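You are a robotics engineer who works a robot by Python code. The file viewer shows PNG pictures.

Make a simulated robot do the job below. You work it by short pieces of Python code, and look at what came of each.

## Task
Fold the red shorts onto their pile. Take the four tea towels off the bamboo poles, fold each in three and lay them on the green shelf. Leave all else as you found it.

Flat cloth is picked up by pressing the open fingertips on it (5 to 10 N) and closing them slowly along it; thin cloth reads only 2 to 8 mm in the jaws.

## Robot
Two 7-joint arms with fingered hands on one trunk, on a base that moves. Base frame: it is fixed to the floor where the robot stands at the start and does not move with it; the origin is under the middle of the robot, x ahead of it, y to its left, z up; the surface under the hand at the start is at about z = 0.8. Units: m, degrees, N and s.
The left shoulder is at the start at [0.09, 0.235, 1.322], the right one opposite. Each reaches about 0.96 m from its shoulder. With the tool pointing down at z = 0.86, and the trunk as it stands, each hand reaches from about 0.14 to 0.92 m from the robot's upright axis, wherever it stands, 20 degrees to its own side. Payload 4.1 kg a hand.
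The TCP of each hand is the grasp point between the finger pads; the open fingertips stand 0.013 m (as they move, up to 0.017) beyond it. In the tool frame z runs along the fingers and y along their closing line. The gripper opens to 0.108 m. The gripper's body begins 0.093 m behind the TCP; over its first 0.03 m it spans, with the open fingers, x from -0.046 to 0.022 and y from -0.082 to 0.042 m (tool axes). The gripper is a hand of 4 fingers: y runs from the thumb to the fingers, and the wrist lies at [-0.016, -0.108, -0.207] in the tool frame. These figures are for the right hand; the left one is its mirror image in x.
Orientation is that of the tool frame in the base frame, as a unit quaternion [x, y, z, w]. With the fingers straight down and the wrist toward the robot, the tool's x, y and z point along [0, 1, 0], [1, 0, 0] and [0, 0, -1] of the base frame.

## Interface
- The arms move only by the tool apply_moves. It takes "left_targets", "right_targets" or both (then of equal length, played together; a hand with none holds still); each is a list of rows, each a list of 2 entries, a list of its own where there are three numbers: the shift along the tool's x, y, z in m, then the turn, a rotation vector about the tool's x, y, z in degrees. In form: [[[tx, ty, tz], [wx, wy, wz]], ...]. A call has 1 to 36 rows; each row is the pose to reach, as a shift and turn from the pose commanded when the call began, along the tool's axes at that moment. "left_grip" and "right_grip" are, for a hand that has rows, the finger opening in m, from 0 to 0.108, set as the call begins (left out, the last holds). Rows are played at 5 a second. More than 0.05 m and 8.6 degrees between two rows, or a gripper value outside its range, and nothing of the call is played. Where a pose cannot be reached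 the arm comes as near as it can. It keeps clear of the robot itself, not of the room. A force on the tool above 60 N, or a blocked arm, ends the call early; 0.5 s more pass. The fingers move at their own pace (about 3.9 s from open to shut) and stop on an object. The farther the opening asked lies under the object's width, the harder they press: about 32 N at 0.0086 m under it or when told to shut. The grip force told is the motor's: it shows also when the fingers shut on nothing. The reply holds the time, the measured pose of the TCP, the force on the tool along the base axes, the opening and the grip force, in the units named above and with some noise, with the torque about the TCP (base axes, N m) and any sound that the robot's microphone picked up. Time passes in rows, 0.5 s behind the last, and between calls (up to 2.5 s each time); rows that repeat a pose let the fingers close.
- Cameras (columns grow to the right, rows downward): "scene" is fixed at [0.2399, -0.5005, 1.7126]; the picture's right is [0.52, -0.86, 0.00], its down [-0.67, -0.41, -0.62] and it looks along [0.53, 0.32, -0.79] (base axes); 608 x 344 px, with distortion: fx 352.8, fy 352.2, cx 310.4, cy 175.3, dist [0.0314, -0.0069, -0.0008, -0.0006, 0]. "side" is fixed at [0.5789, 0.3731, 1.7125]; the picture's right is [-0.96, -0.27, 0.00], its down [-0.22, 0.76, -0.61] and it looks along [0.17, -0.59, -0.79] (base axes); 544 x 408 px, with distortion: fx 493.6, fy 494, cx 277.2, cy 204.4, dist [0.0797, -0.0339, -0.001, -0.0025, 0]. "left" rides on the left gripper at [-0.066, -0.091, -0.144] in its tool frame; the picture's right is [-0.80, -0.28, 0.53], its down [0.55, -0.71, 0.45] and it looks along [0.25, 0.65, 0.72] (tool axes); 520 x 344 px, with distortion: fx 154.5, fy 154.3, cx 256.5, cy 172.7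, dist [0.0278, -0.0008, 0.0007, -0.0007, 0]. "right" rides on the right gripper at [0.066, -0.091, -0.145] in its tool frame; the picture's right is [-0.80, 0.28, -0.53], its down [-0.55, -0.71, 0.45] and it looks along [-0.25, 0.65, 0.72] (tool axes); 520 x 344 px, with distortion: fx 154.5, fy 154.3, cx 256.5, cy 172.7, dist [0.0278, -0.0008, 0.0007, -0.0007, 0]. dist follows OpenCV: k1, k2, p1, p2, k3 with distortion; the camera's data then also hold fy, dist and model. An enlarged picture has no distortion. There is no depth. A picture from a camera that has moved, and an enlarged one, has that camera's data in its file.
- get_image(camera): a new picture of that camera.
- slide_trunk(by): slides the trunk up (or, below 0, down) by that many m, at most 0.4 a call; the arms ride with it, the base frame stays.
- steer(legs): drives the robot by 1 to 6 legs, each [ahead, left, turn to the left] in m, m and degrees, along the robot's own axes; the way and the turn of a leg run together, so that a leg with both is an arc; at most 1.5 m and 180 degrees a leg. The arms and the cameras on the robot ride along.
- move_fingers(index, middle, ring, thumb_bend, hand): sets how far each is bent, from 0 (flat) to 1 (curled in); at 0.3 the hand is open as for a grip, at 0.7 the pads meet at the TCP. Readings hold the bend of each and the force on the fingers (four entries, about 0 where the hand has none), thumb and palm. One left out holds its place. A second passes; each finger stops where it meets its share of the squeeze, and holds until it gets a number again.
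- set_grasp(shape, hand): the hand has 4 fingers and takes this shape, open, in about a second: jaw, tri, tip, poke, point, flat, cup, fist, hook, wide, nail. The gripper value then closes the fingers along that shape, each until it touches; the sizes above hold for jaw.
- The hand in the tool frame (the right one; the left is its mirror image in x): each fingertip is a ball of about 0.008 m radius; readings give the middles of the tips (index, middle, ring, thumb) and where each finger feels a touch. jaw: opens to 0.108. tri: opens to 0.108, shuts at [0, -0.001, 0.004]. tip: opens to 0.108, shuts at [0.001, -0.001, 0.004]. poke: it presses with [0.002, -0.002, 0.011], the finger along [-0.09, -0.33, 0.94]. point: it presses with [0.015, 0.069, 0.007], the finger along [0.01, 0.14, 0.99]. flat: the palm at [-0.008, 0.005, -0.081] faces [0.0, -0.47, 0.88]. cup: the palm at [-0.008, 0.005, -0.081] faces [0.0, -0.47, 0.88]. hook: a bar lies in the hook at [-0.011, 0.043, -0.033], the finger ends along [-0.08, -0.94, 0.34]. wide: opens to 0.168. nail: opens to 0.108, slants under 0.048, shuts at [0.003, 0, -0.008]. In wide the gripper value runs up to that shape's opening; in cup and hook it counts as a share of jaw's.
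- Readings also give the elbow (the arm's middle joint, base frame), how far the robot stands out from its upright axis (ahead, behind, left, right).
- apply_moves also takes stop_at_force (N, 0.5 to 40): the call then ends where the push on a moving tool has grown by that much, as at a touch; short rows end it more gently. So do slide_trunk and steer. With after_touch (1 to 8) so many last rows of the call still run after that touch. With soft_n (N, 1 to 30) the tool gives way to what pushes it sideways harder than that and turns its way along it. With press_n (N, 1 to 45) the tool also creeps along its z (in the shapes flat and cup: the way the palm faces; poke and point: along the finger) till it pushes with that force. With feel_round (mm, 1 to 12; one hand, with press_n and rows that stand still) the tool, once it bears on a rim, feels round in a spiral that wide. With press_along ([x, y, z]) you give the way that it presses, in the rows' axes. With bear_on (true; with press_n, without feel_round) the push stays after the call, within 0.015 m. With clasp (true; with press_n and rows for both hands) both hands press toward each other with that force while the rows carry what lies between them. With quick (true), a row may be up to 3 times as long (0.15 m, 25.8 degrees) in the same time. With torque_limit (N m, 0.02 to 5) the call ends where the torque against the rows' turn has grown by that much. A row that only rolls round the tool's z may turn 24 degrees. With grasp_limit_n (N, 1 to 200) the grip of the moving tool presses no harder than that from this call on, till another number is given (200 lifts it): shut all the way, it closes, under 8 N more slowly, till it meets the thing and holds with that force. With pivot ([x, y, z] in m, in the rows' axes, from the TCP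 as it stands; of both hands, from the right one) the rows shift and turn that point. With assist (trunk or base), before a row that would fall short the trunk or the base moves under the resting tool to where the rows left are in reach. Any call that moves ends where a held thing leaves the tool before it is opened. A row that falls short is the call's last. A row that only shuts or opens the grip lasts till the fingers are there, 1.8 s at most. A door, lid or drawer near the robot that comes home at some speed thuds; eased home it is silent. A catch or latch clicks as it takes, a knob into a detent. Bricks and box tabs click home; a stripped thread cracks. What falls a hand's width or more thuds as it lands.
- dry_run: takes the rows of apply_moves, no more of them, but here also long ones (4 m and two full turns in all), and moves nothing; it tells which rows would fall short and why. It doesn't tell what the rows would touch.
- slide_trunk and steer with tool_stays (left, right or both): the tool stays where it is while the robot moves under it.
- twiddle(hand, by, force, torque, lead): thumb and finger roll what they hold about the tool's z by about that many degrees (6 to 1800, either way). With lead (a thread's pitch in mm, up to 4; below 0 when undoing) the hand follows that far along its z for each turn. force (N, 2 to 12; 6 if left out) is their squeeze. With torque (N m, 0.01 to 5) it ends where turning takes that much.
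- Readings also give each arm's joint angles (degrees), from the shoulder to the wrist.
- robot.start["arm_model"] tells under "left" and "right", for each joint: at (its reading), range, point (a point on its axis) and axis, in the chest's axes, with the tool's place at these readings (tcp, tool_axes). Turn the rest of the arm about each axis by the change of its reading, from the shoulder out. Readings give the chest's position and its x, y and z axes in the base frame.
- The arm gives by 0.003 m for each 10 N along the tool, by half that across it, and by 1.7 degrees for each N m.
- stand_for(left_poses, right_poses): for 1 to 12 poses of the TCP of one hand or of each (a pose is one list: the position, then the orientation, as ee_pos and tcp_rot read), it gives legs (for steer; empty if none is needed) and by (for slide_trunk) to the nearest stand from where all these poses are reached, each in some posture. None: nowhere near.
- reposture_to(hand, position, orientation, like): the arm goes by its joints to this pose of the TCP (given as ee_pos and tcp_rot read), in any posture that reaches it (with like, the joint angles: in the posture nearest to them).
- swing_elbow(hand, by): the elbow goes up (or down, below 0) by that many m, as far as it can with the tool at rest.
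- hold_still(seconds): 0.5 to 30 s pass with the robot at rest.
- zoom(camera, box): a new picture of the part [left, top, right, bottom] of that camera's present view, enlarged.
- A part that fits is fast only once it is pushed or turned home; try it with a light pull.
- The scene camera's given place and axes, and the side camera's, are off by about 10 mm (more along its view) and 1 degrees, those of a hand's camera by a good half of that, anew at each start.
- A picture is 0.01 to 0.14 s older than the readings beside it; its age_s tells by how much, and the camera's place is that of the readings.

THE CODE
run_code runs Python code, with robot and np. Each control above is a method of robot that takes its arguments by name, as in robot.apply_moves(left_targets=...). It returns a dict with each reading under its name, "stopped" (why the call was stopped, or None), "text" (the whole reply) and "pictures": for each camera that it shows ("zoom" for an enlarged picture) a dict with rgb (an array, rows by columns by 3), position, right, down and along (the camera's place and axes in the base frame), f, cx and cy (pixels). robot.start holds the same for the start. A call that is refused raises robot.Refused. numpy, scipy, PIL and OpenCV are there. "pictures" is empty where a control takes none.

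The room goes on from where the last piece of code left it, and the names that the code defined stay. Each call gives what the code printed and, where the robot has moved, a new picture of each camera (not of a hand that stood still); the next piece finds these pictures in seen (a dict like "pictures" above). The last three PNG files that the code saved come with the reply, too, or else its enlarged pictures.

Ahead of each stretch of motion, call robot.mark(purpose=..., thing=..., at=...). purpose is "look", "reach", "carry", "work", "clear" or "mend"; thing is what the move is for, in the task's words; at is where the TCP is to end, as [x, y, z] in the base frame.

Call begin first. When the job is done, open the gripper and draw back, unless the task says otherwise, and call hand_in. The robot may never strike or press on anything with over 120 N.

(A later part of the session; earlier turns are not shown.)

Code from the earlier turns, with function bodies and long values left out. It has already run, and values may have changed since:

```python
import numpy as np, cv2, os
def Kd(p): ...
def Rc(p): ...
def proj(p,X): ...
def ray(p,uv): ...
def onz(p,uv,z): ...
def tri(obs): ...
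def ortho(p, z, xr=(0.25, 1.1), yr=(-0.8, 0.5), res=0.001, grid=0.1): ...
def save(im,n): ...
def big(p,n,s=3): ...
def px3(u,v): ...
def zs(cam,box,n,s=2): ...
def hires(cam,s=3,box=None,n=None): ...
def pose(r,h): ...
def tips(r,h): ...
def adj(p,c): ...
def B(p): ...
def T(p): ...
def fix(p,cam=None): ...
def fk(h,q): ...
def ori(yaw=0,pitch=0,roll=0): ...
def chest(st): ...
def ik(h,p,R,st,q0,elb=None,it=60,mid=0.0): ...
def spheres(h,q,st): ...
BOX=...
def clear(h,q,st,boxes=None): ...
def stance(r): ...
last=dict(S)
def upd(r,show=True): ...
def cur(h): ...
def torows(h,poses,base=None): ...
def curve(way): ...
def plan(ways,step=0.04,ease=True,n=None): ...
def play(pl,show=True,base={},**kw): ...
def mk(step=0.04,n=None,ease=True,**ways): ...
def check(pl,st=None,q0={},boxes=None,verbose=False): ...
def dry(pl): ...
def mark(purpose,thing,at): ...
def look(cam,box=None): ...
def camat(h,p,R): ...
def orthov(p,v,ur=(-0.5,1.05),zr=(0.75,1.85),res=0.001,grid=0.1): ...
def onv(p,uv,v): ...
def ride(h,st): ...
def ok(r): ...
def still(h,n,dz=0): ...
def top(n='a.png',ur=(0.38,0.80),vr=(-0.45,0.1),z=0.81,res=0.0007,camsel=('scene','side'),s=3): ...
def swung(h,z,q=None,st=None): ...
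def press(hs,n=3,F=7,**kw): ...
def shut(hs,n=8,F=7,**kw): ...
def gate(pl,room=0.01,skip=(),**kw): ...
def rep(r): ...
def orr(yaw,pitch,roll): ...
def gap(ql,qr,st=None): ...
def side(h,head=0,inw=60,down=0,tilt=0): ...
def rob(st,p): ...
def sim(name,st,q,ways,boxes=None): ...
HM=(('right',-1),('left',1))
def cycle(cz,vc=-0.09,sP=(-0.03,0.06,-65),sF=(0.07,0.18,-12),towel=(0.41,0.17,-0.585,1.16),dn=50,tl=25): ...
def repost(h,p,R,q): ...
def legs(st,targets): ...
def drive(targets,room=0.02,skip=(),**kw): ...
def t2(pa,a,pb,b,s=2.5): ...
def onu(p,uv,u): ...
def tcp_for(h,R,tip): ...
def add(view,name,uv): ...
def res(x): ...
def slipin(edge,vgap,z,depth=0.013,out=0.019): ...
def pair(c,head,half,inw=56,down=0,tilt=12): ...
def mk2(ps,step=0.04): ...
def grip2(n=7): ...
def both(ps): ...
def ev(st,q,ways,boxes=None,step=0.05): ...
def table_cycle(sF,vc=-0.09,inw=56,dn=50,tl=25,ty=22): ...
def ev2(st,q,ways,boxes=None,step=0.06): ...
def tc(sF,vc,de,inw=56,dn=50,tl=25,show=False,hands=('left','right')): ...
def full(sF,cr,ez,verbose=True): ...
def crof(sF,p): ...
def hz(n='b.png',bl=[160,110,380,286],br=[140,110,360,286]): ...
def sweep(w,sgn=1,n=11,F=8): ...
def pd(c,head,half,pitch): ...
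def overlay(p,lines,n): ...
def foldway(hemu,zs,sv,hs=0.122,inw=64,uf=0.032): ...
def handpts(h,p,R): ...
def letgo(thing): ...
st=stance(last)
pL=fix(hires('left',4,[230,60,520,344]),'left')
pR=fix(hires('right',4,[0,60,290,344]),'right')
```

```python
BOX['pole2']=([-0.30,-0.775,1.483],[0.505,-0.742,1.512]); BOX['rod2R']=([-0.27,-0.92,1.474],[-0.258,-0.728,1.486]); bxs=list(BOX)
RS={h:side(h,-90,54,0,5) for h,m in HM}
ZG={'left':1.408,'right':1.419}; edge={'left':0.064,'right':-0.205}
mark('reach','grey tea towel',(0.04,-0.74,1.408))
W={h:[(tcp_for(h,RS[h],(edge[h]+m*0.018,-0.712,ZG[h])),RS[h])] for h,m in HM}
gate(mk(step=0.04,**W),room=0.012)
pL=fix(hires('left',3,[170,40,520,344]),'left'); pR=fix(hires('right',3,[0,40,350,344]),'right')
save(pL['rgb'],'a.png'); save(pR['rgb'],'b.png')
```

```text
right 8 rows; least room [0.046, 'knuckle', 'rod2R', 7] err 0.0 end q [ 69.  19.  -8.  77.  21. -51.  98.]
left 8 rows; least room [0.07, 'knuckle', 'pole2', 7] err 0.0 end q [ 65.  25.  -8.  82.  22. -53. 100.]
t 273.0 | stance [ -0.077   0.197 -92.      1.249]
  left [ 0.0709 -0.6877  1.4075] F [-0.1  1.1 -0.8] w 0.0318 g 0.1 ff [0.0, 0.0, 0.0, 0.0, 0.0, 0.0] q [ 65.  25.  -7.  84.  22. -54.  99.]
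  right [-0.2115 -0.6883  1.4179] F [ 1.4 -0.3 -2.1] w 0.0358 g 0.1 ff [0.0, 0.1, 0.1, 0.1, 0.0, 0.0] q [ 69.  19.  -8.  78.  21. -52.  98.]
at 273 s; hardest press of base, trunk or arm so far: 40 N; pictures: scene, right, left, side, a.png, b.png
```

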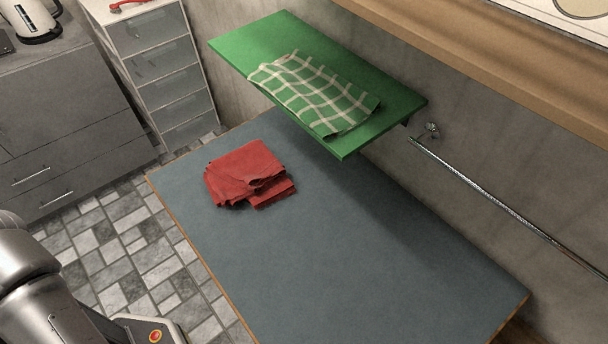

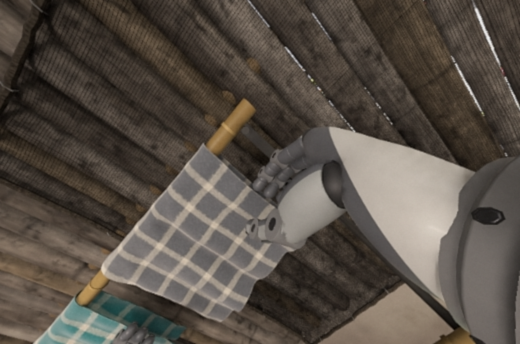

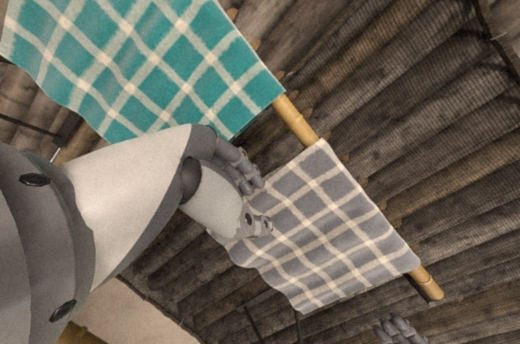

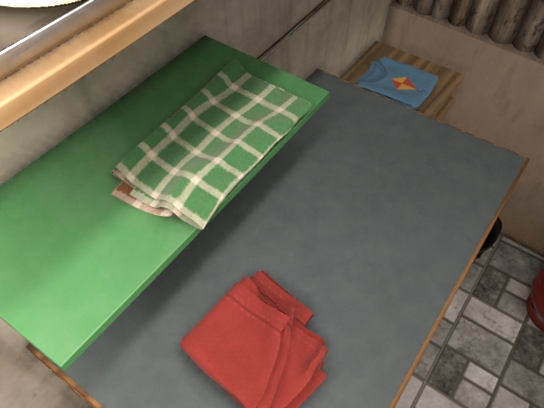

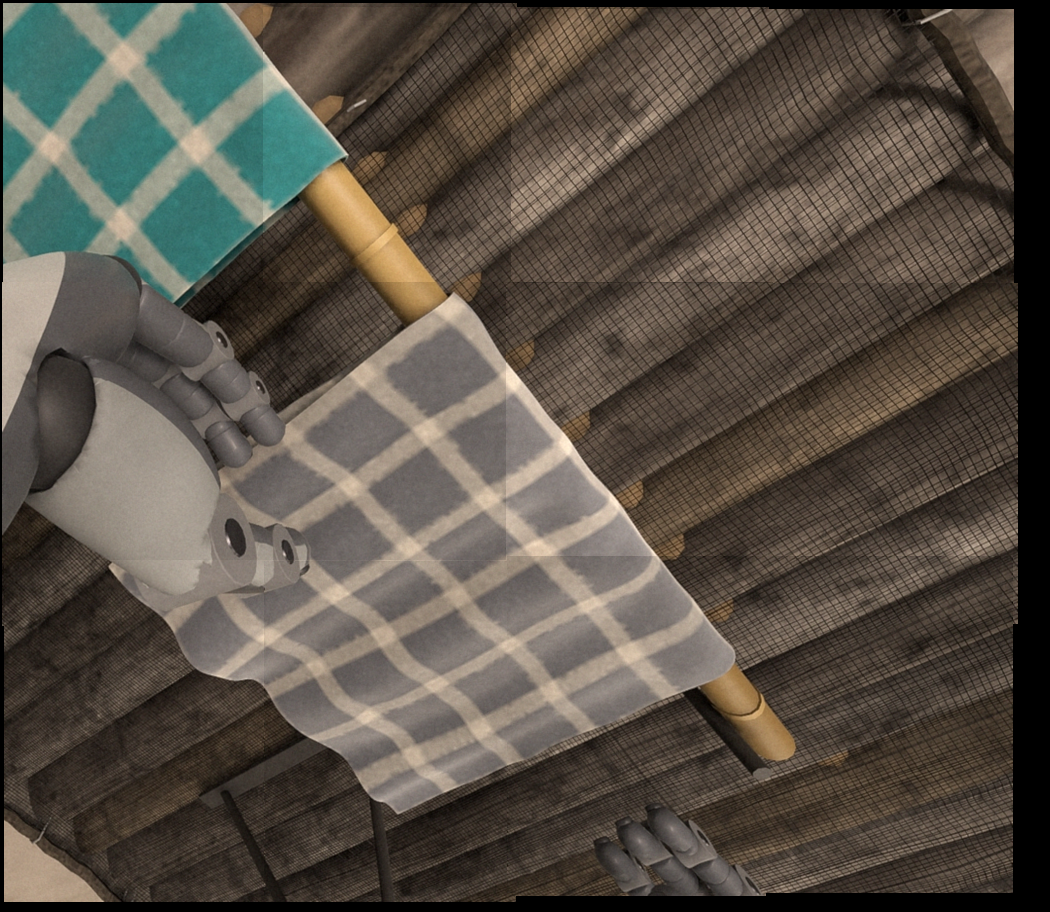

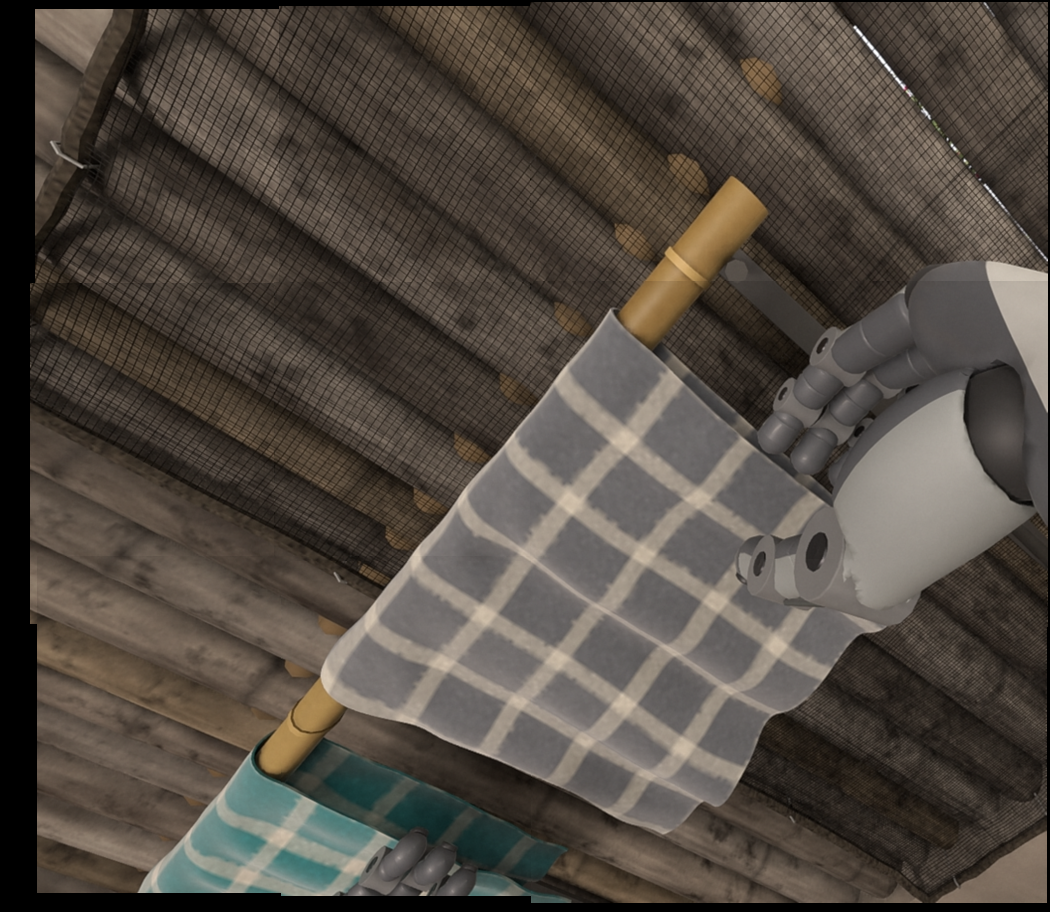

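```python
for n,a,b in [('L1',(357,370),(400,718)),('L2',(280,424),(488,755)),('R1',(668,695),(678,372)),('R2',(590,728),(748,440)),('R3',(517,760),(815,497)),('cL1',(428,433),(442,662)),('cL2',(350,486),(522,708)),('cR1',(630,655),(623,440)),('cR2',(550,690),(698,497)),('rod',(762,774),(737,270)),('pole end',(780,750),(751,193)),('hem L',(108,563),(668,833))]:
    X,e=t2(pL,a,pR,b,1); print(n,X.round(4),np.round(e,2))
print('front R edge by own cam'); 
for v in (-0.75,-0.755,-0.76): print(v,onv(pR,np.array([[678,372],[748,440]],float),v).round(3).tolist(), onv(pL,np.array([[357,370],[280,424]],float),v).round(3).tolist())
print('back',onv(pR,np.array([[690,370],[760,432]],float),-0.78).round(3).tolist(),onv(pL,np.array([[330,381],[280,412]],float),-0.78).round(3).tolist())
print('teal edge',onv(pL,np.array([[343,158],[265,222],[178,300]],float),-0.752).round(3).tolist())
```

```text
L1 [ 0.0652 -0.753   1.4581] [1.8 1.6]
L2 [ 0.0669 -0.7573  1.4047] [7.  5.7]
R1 [-0.2069 -0.7553  1.4698] [0.9 1.1]
R2 [-0.2027 -0.7538  1.4211] [0.8 0.9]
R3 [-0.2015 -0.7537  1.3713] [1.4 1.6]
cL1 [ 0.0158 -0.7543  1.4627] [0.9 0.8]
cL2 [ 0.0171 -0.7537  1.4111] [6.1 5.3]
cR1 [-0.1628 -0.7511  1.4683] [1.  1.2]
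cR2 [-0.1614 -0.7524  1.4195] [0.2 0.2]
rod [-0.2631 -0.7383  1.4811] [0.7 1. ]
pole end [-0.2923 -0.7612  1.4984] [0.3 0.2]
hem L [ 0.0659 -0.7619  1.2606] [6.  5.4]
front R edge by own cam
-0.75 [[-0.208, -0.75, 1.471], [-0.204, -0.75, 1.422]] [[0.066, -0.75, 1.457], [0.069, -0.75, 1.411]]
-0.755 [[-0.207, -0.755, 1.47], [-0.202, -0.755, 1.42]] [[0.065, -0.755, 1.457], [0.068, -0.755, 1.409]]
-0.76 [[-0.206, -0.76, 1.47], [-0.201, -0.76, 1.419]] [[0.063, -0.76, 1.457], [0.067, -0.76, 1.408]]
back [[-0.205, -0.78, 1.464], [-0.203, -0.78, 1.411]] [[0.063, -0.78, 1.44], [0.067, -0.78, 1.407]]
teal edge [[0.142, -0.752, 1.511], [0.146, -0.752, 1.47], [0.148, -0.752, 1.415]]
at 273 s; hardest press of base, trunk or arm so far: 40 N; pictures: none, as the robot has not moved
```

```python
def slipin2(edge,vgap,Z,depth=0.013,out=0.017):
    ways={}
    for h,m in HM:
        z=Z[h]
        a=tcp_for(h,RS[h],(edge[h]+m*out,vgap+0.008,z)); b=tcp_for(h,RS[h],(edge[h]+m*(out-0.007),vgap,z)); c=tcp_for(h,RS[h],(edge[h]-m*depth,vgap,z))
        ways[h]=[(a,RS[h]),(b,RS[h]),(c,RS[h])]
    return mk(step=0.016,**ways),ways['left'][-1][0]
BOX['pole2']=([-0.30,-0.78,1.484],[0.505,-0.752,1.512])
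pl,at=slipin2({'left':0.068,'right':-0.203},-0.767,{'left':1.406,'right':1.418})
mark('reach','grey tea towel',at)
gate(pl,room=0.012)
for h,m in HM: print(h,T(tips(last,h)).round(3))
hz('b.png',[190,100,390,260],[130,100,330,260])
```

```text
right 7 rows; least room [0.028, 'knuckle', 'rod2R', 3] err 0.0 end q [ 77.  15. -10.  58.  21. -41.  96.]
left 7 rows; least room [0.052, 'knuckle', 'pole2', 4] err 0.0 end q [ 72.  21.  -9.  66.  22. -44.  97.]
t 275.6 | stance [ -0.077   0.196 -92.      1.25 ]
  left [ 0.0433 -0.7446  1.4054] F [2.2 1.1 0.5] w 0.0318 g 0.1 ff [0.0, 0.1, 0.1, 0.0, 0.0, 0.1] q [ 72.  22. -10.  67.  22. -44.  98.]
  right [-0.1791 -0.7445  1.4179] F [ 1.3 -0.3 -1.7] w 0.0358 g 0.0 ff [0.0, 0.0, 0.0, 0.0, 0.0, 0.1] q [ 77.  15.  -9.  60.  20. -42.  96.]
right [[-0.19  -0.767  1.427]
 [-0.191 -0.767  1.408]
 [-0.197 -0.765  1.393]
 [-0.162 -0.725  1.413]]
left [[ 0.053 -0.767  1.415]
 [ 0.056 -0.769  1.396]
 [ 0.061 -0.766  1.378]
 [ 0.025 -0.725  1.401]]
at 276 s; hardest press of base, trunk or arm so far: 40 N; pictures: scene, right, left, side, b.png
```

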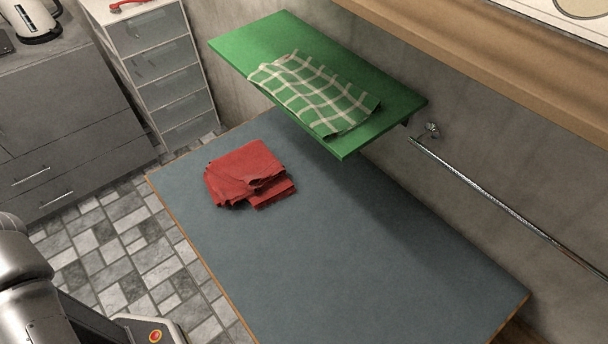

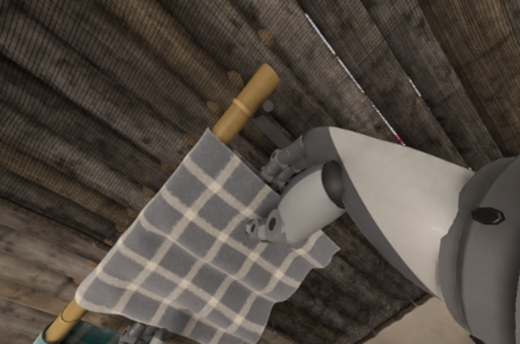

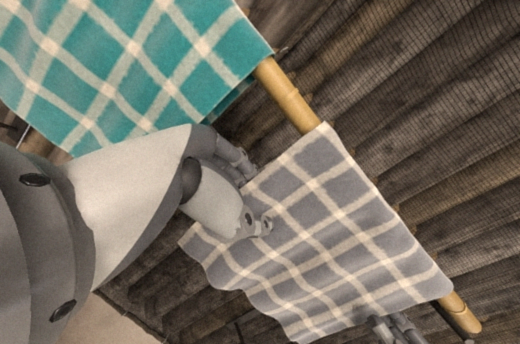

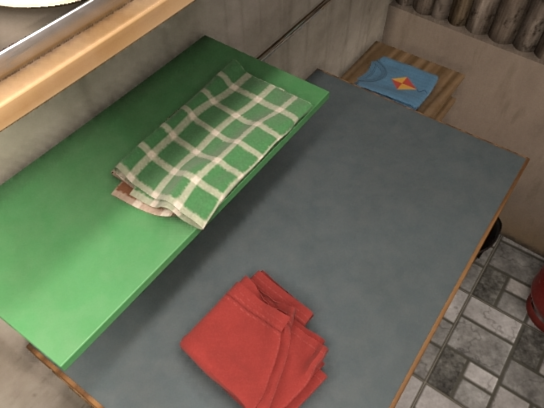

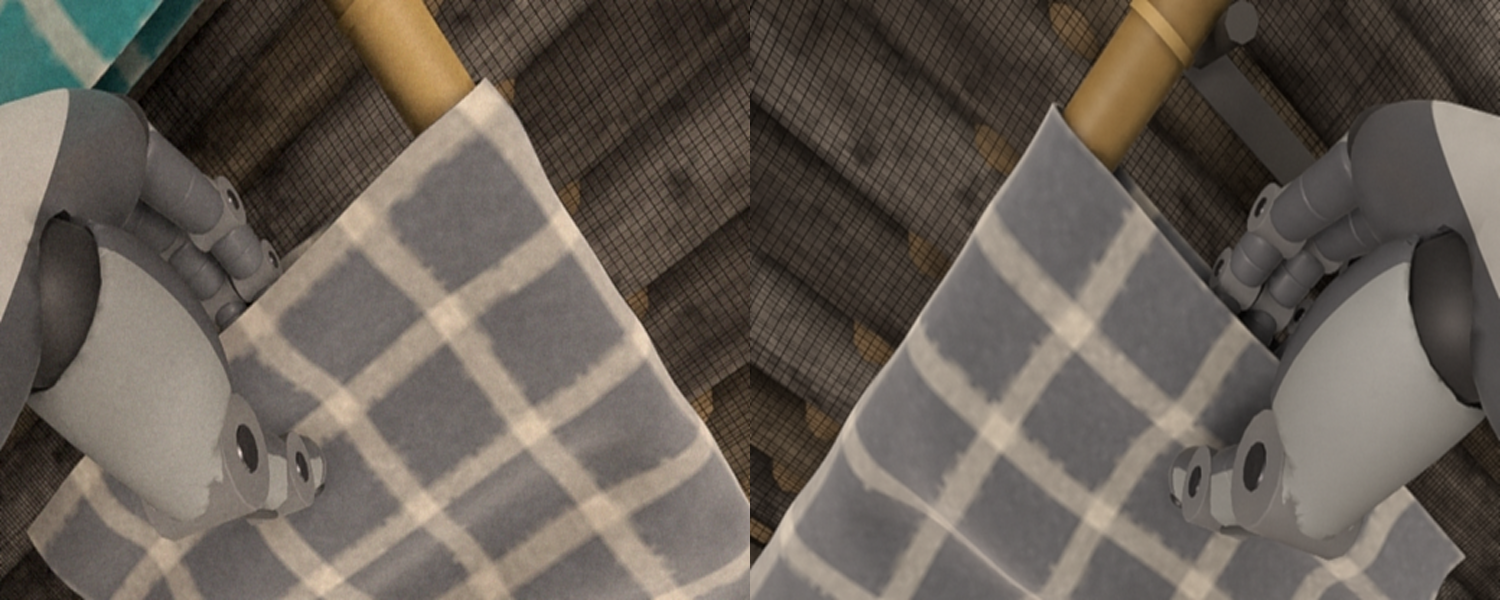

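```python
grip2(6)
st=stance(last); uc=(cur('left')[0][0]+cur('right')[0][0])/2
CP=rob(st,(0.605,0,1.378)); print(CP)
mark('carry','grey tea towel',CP+[0.12,0,0])
gate(mk2([pair((uc,-0.66,1.416),-90,0.115,56,0,7),pair((uc-0.008,-0.53,1.42),-91,0.12,60,-6,12),pair(CP,st[2],0.1215,62,-12,15)],0.03),room=0.012)
save(np.hstack([cv2.resize(look(h)['rgb'],None,fx=1.7,fy=1.7,interpolation=cv2.INTER_CUBIC) for h in('left','right')]),'c.png')
```

```text
t 278.9 | stance [ -0.077   0.196 -92.      1.25 ]
  left [ 0.0432 -0.7446  1.4054] F [0.3 1.4 0.4] w 0.0 g 32.0 ff [0.0, 0.1, 0.0, 0.1, 0.0, 0.0] q [ 72.  22. -10.  67.  22. -44.  98.]
  right [-0.1789 -0.7446  1.4181] F [ 2.6 -0.9 -1.1] w 0.0 g 32.1 ff [0.0, 0.0, 0.1, 0.1, 0.1, 0.0] q [ 77.  15.  -9.  60.  20. -42.  96.]
[-0.0983 -0.4083  1.378 ]
left 14 rows; least room [0.054, 'knuckle', 'pole2', 0] err 0.0 end q [ 45.  28. -10. 138.  19. -75. 103.]
right 14 rows; least room [0.03, 'knuckle', 'rod2R', 0] err 0.0 end q [ 45.  24.  -7. 138.  20. -77.  98.]
t 282.9 | stance [ -0.077   0.199 -92.      1.249]
  left [ 0.0239 -0.4122  1.3775] F [0.5 3.  0.7] w 0.0 g 32.3 ff [0.0, 0.1, 0.0, 0.1, 0.0, 0.1] q [ 45.  28. -10. 138.  20. -75. 102.]
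  right [-0.2193 -0.4036  1.3783] F [ 2.  -0.7 -2.1] w 0.0 g 32.0 ff [0.1, 0.0, 0.1, 0.0, 0.0, 0.0] q [ 45.  26.  -8. 138.  19. -77. 100.]
at 284 s; hardest press of base, trunk or arm so far: 40 N; pictures: scene, right, left, side, c.png
```

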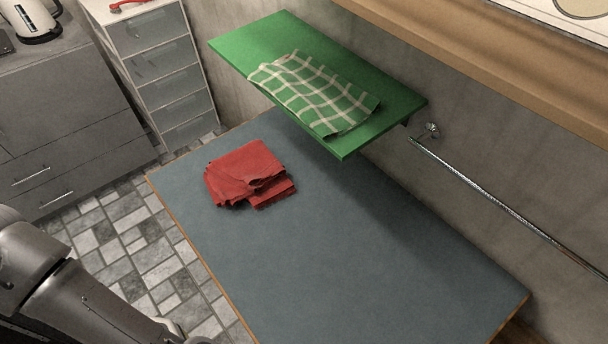

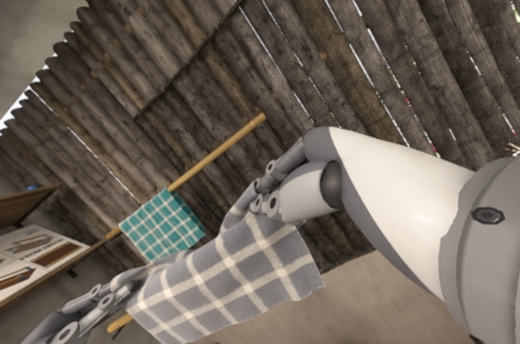

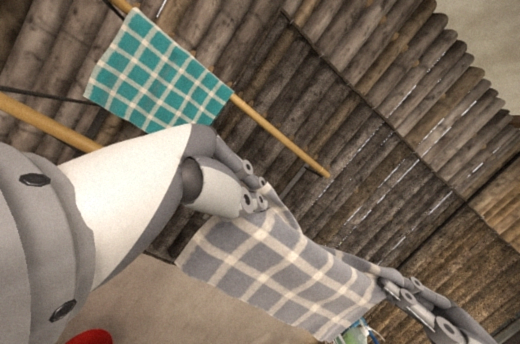

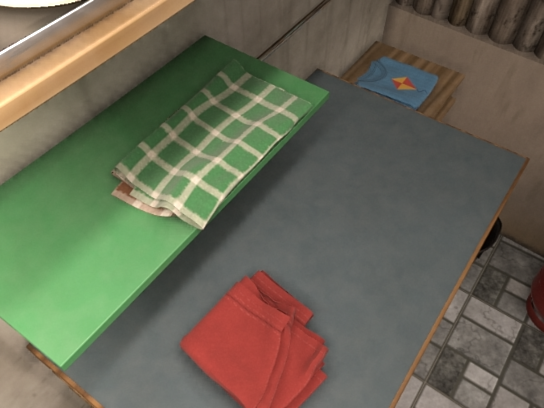

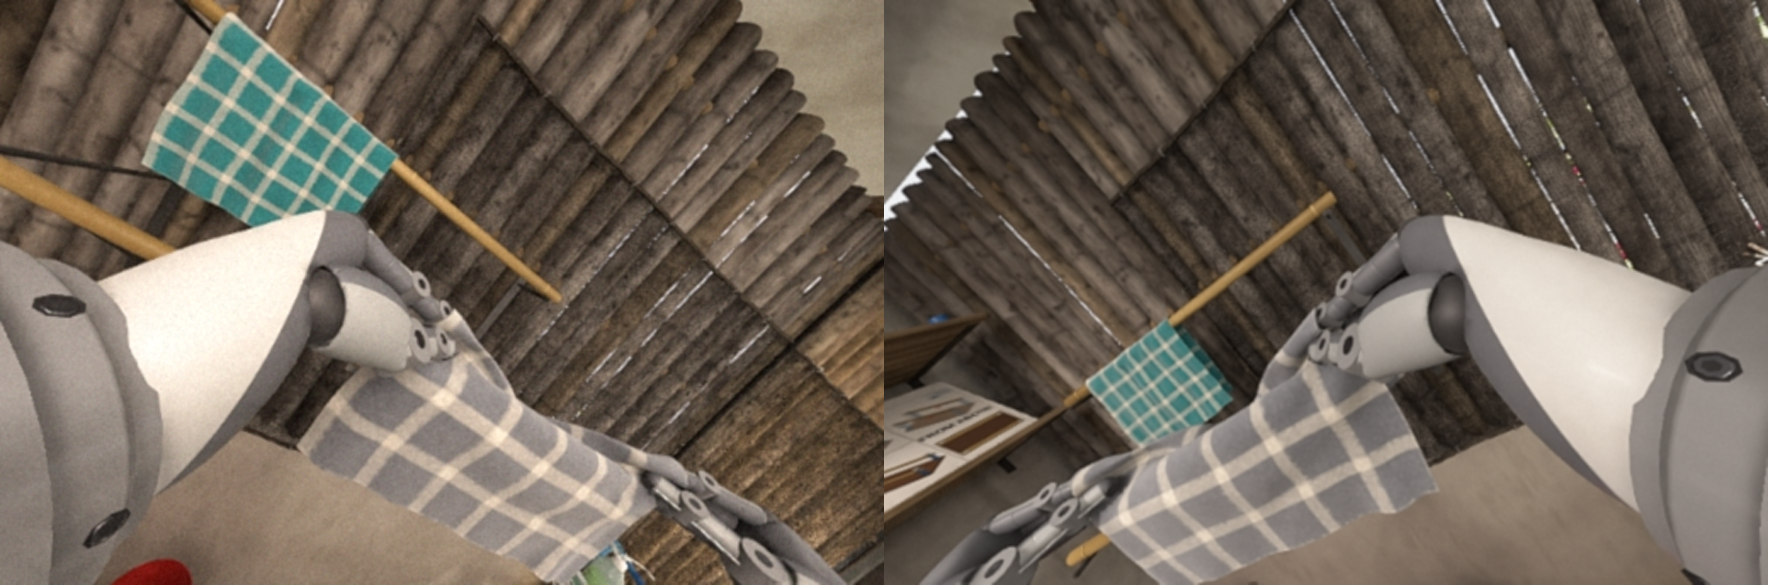

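```python
mark('carry','grey tea towel',(0.605,0.275,1.378))
drive([(-0.073,0.31,-88),(0.0,0.153,0)],room=0.02)
big(look('scene',[150,0,400,200]),'a.png',1.6); big(look('side',[150,0,480,330]),'b.png',1.6)
save(np.hstack([cv2.resize(look(h)['rgb'],None,fx=1.7,fy=1.7,interpolation=cv2.INTER_CUBIC) for h in('left','right')]),'c.png')
```

```text
drive: least room (np.float64(0.08), 'knuckle', 'upshelf', 'left')
t 290.3 | stance [0.01  0.156 1.4   1.249]
  left [0.6143 0.2908 1.378 ] F [ 0.1  0.8 -0.7] w 0.0 g 32.0 ff [0.0, 0.1, 0.1, 0.0, 0.1, 0.0] q [ 45.  28. -10. 138.  20. -75. 102.]
  right [0.6191 0.0477 1.3787] F [ 0.3  1.9 -2.3] w 0.0 g 32.0 ff [0.0, 0.1, 0.1, 0.1, 0.1, 0.1] q [ 45.  26.  -8. 138.  20. -77. 100.]
at 292 s; hardest press of base, trunk or arm so far: 40 N; pictures: scene, right, left, side, a.png, b.png, c.png
```

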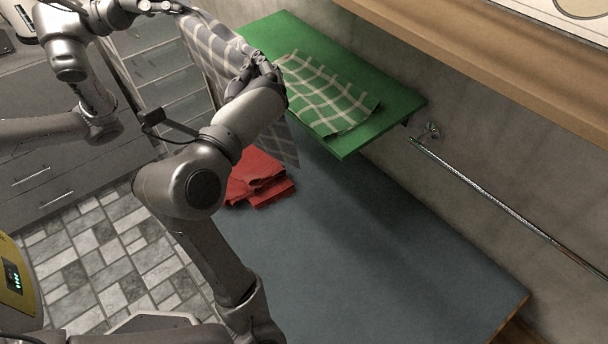

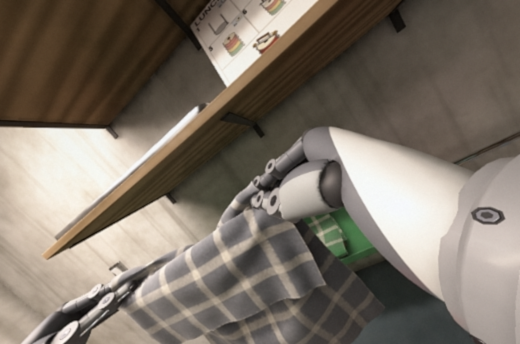

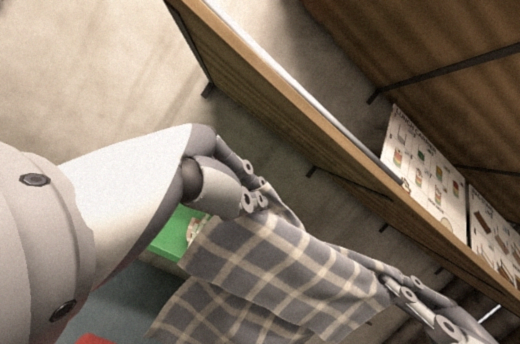

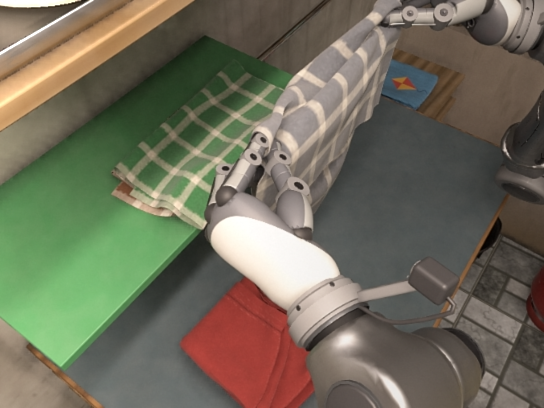

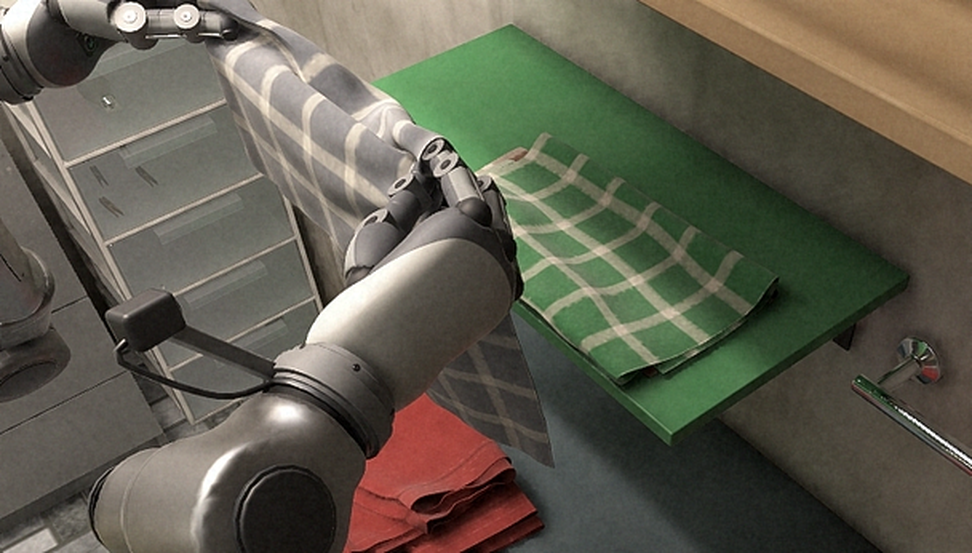

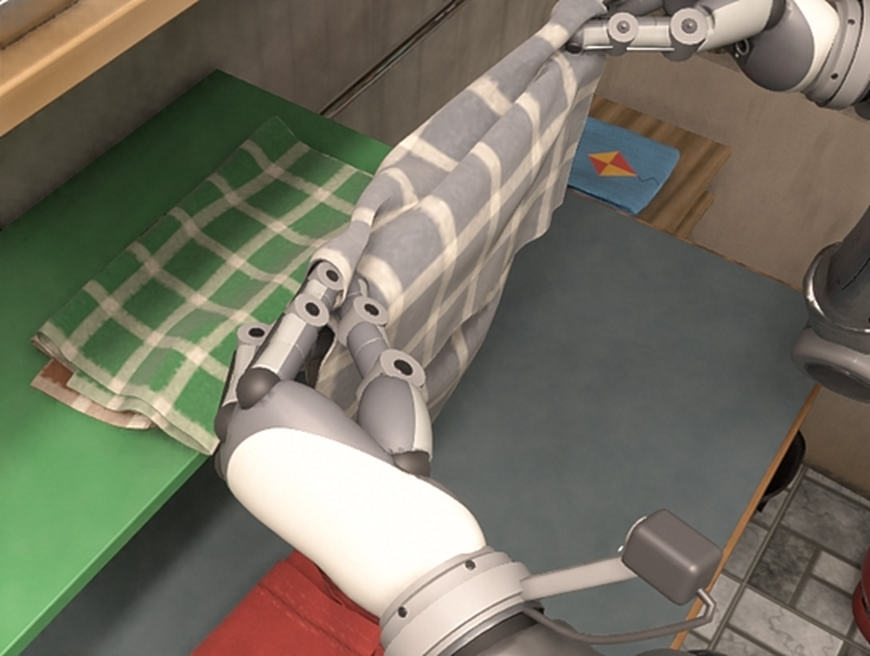

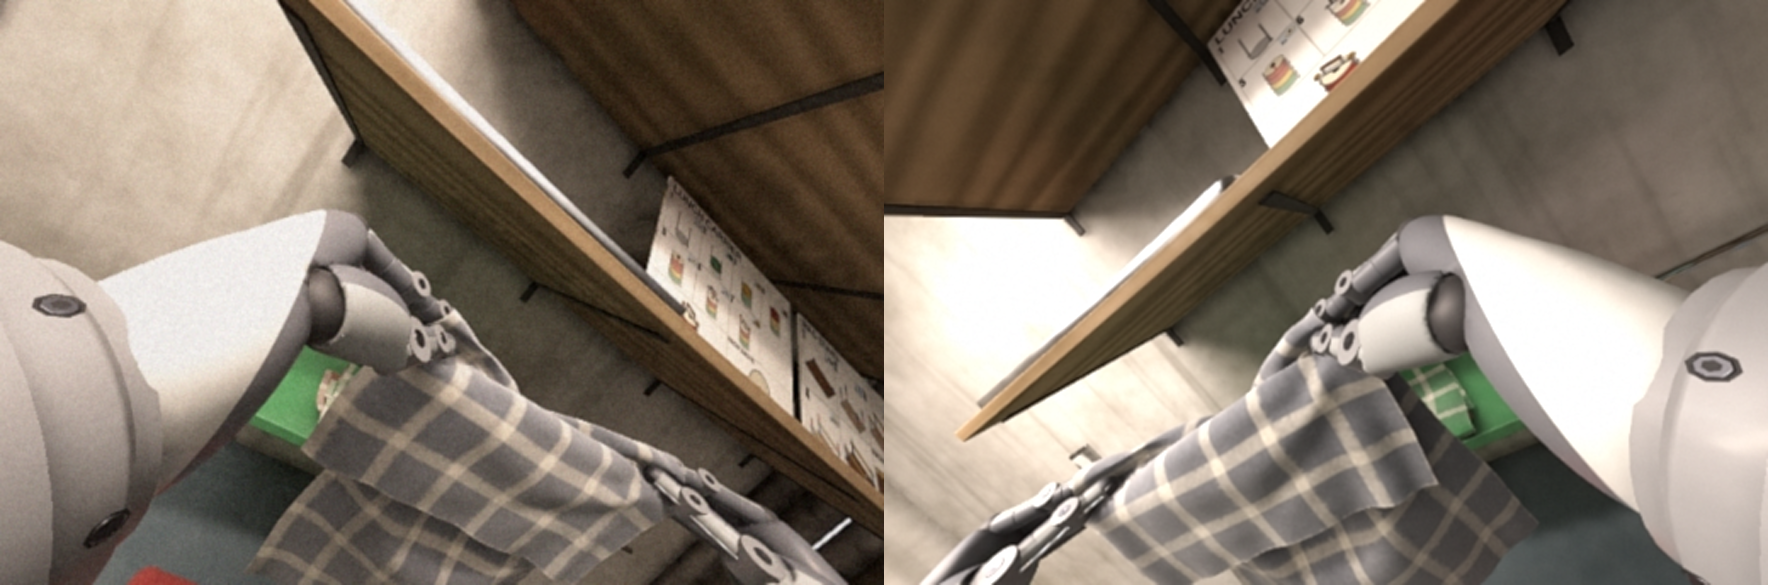

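```python
big(look('side',[230,0,430,200]),'a.png',2.2); big(look('scene',[160,0,310,110]),'b.png',2)
save(np.hstack([cv2.resize(look(h,b)['rgb'],(900,600),interpolation=cv2.INTER_CUBIC) for h,b in(('left',[170,150,440,330]),('right',[80,150,350,330]))]),'c.png')
```

```text
at 292 s; hardest press of base, trunk or arm so far: 40 N; pictures: a.png, b.png, c.png
```

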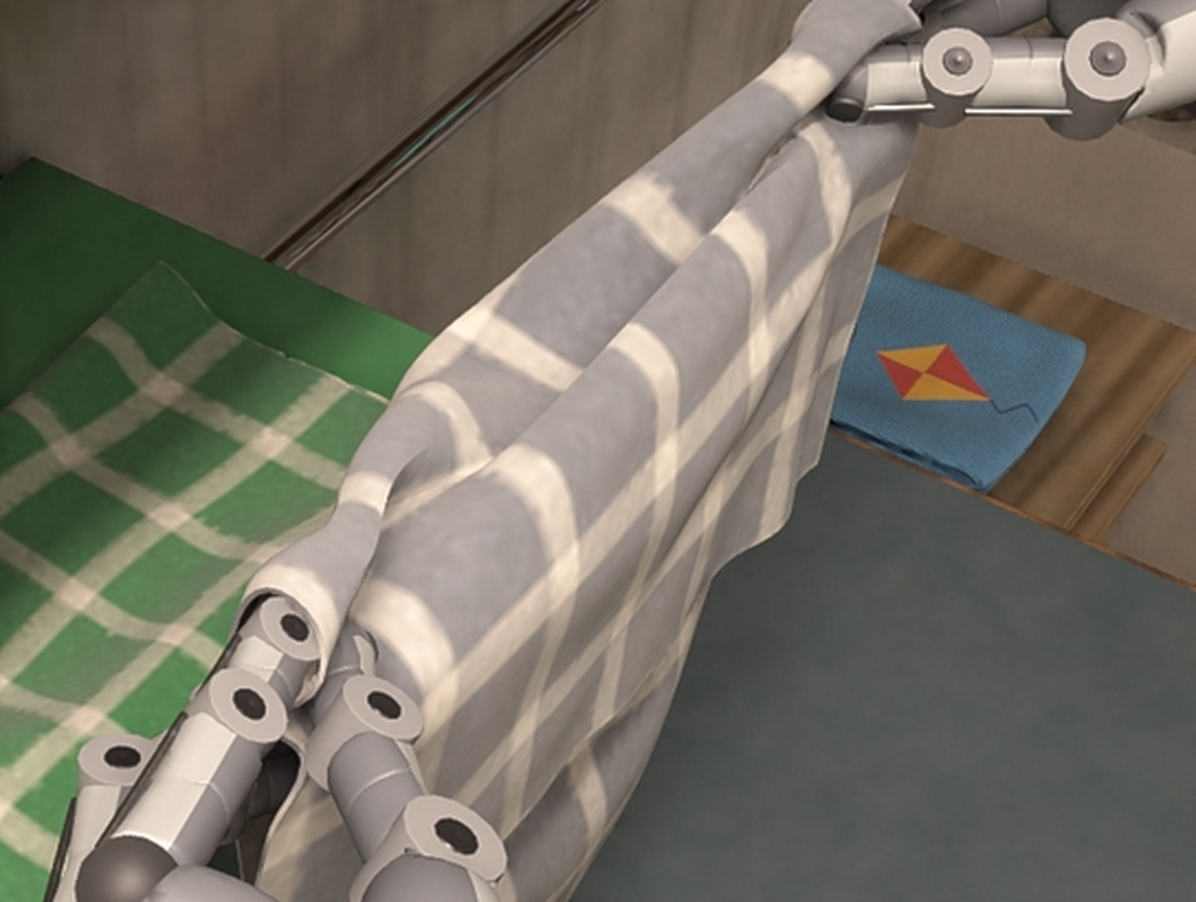

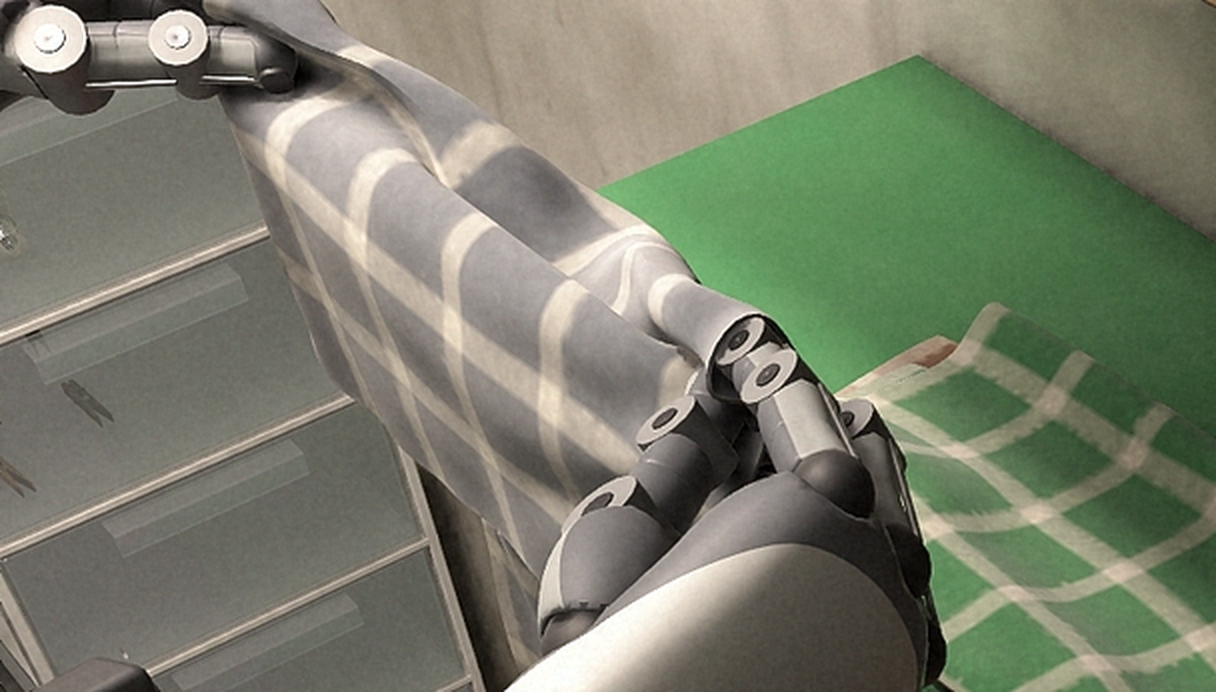

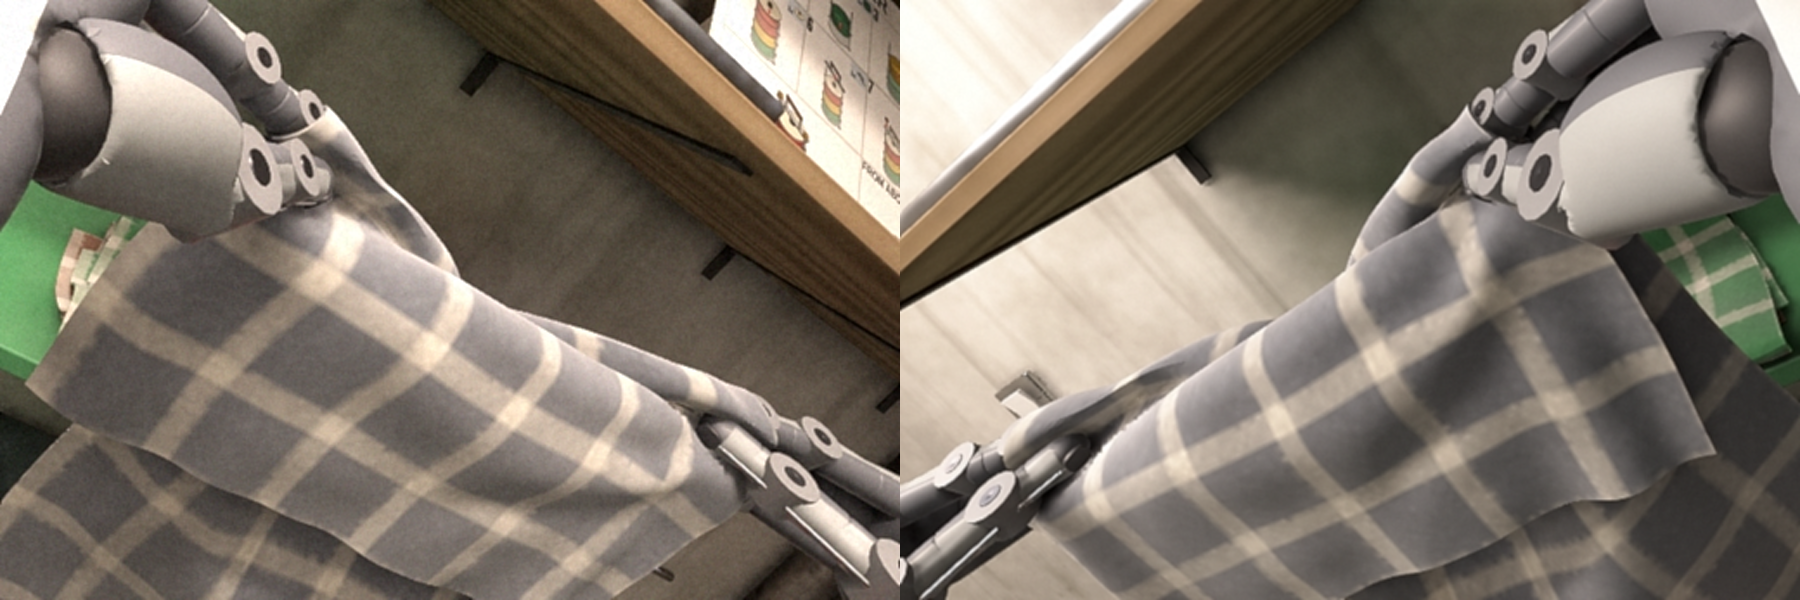

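```python
sv=0.156
mark('carry','grey tea towel',(0.69,sv+0.128,1.38))
gate(mk2([pair((0.69,sv,1.38),0,0.1275,64,-10,14)],0.022),room=0.015)
big(look('side',[150,0,400,220]),'a.png',2); 
save(np.hstack([cv2.resize(look(h,b)['rgb'],(900,600),interpolation=cv2.INTER_CUBIC) for h,b in(('left',[170,150,440,330]),('right',[80,150,350,330]))]),'c.png')
```

```text
left 5 rows; least room [0.07, 'palm', 'upshelf', 4] err 0.0 end q [ 49.  28. -10. 123.  25. -66.  98.]
right 5 rows; least room [0.07, 'palm', 'upshelf', 4] err 0.0 end q [ 47.  28.  -5. 125.  26. -68.  95.]
t 293.6 | stance [0.011 0.156 1.4   1.249]
  left [0.6902 0.2813 1.3796] F [-2.1 -2.3 -1.7] w 0.0 g 31.9 ff [0.1, 0.1, 0.0, 0.1, 0.0, 0.1] q [ 49.  28.  -9. 124.  26. -66.  97.]
  right [0.6905 0.0302 1.38  ] F [ 0.5  5.7 -3.1] w 0.0 g 32.1 ff [0.1, 0.0, 0.0, 0.1, 0.0, 0.0] q [ 48.  27.  -5. 126.  26. -69.  95.]
at 296 s; hardest press of base, trunk or arm so far: 40 N; pictures: scene, right, left, side, a.png, c.png
```

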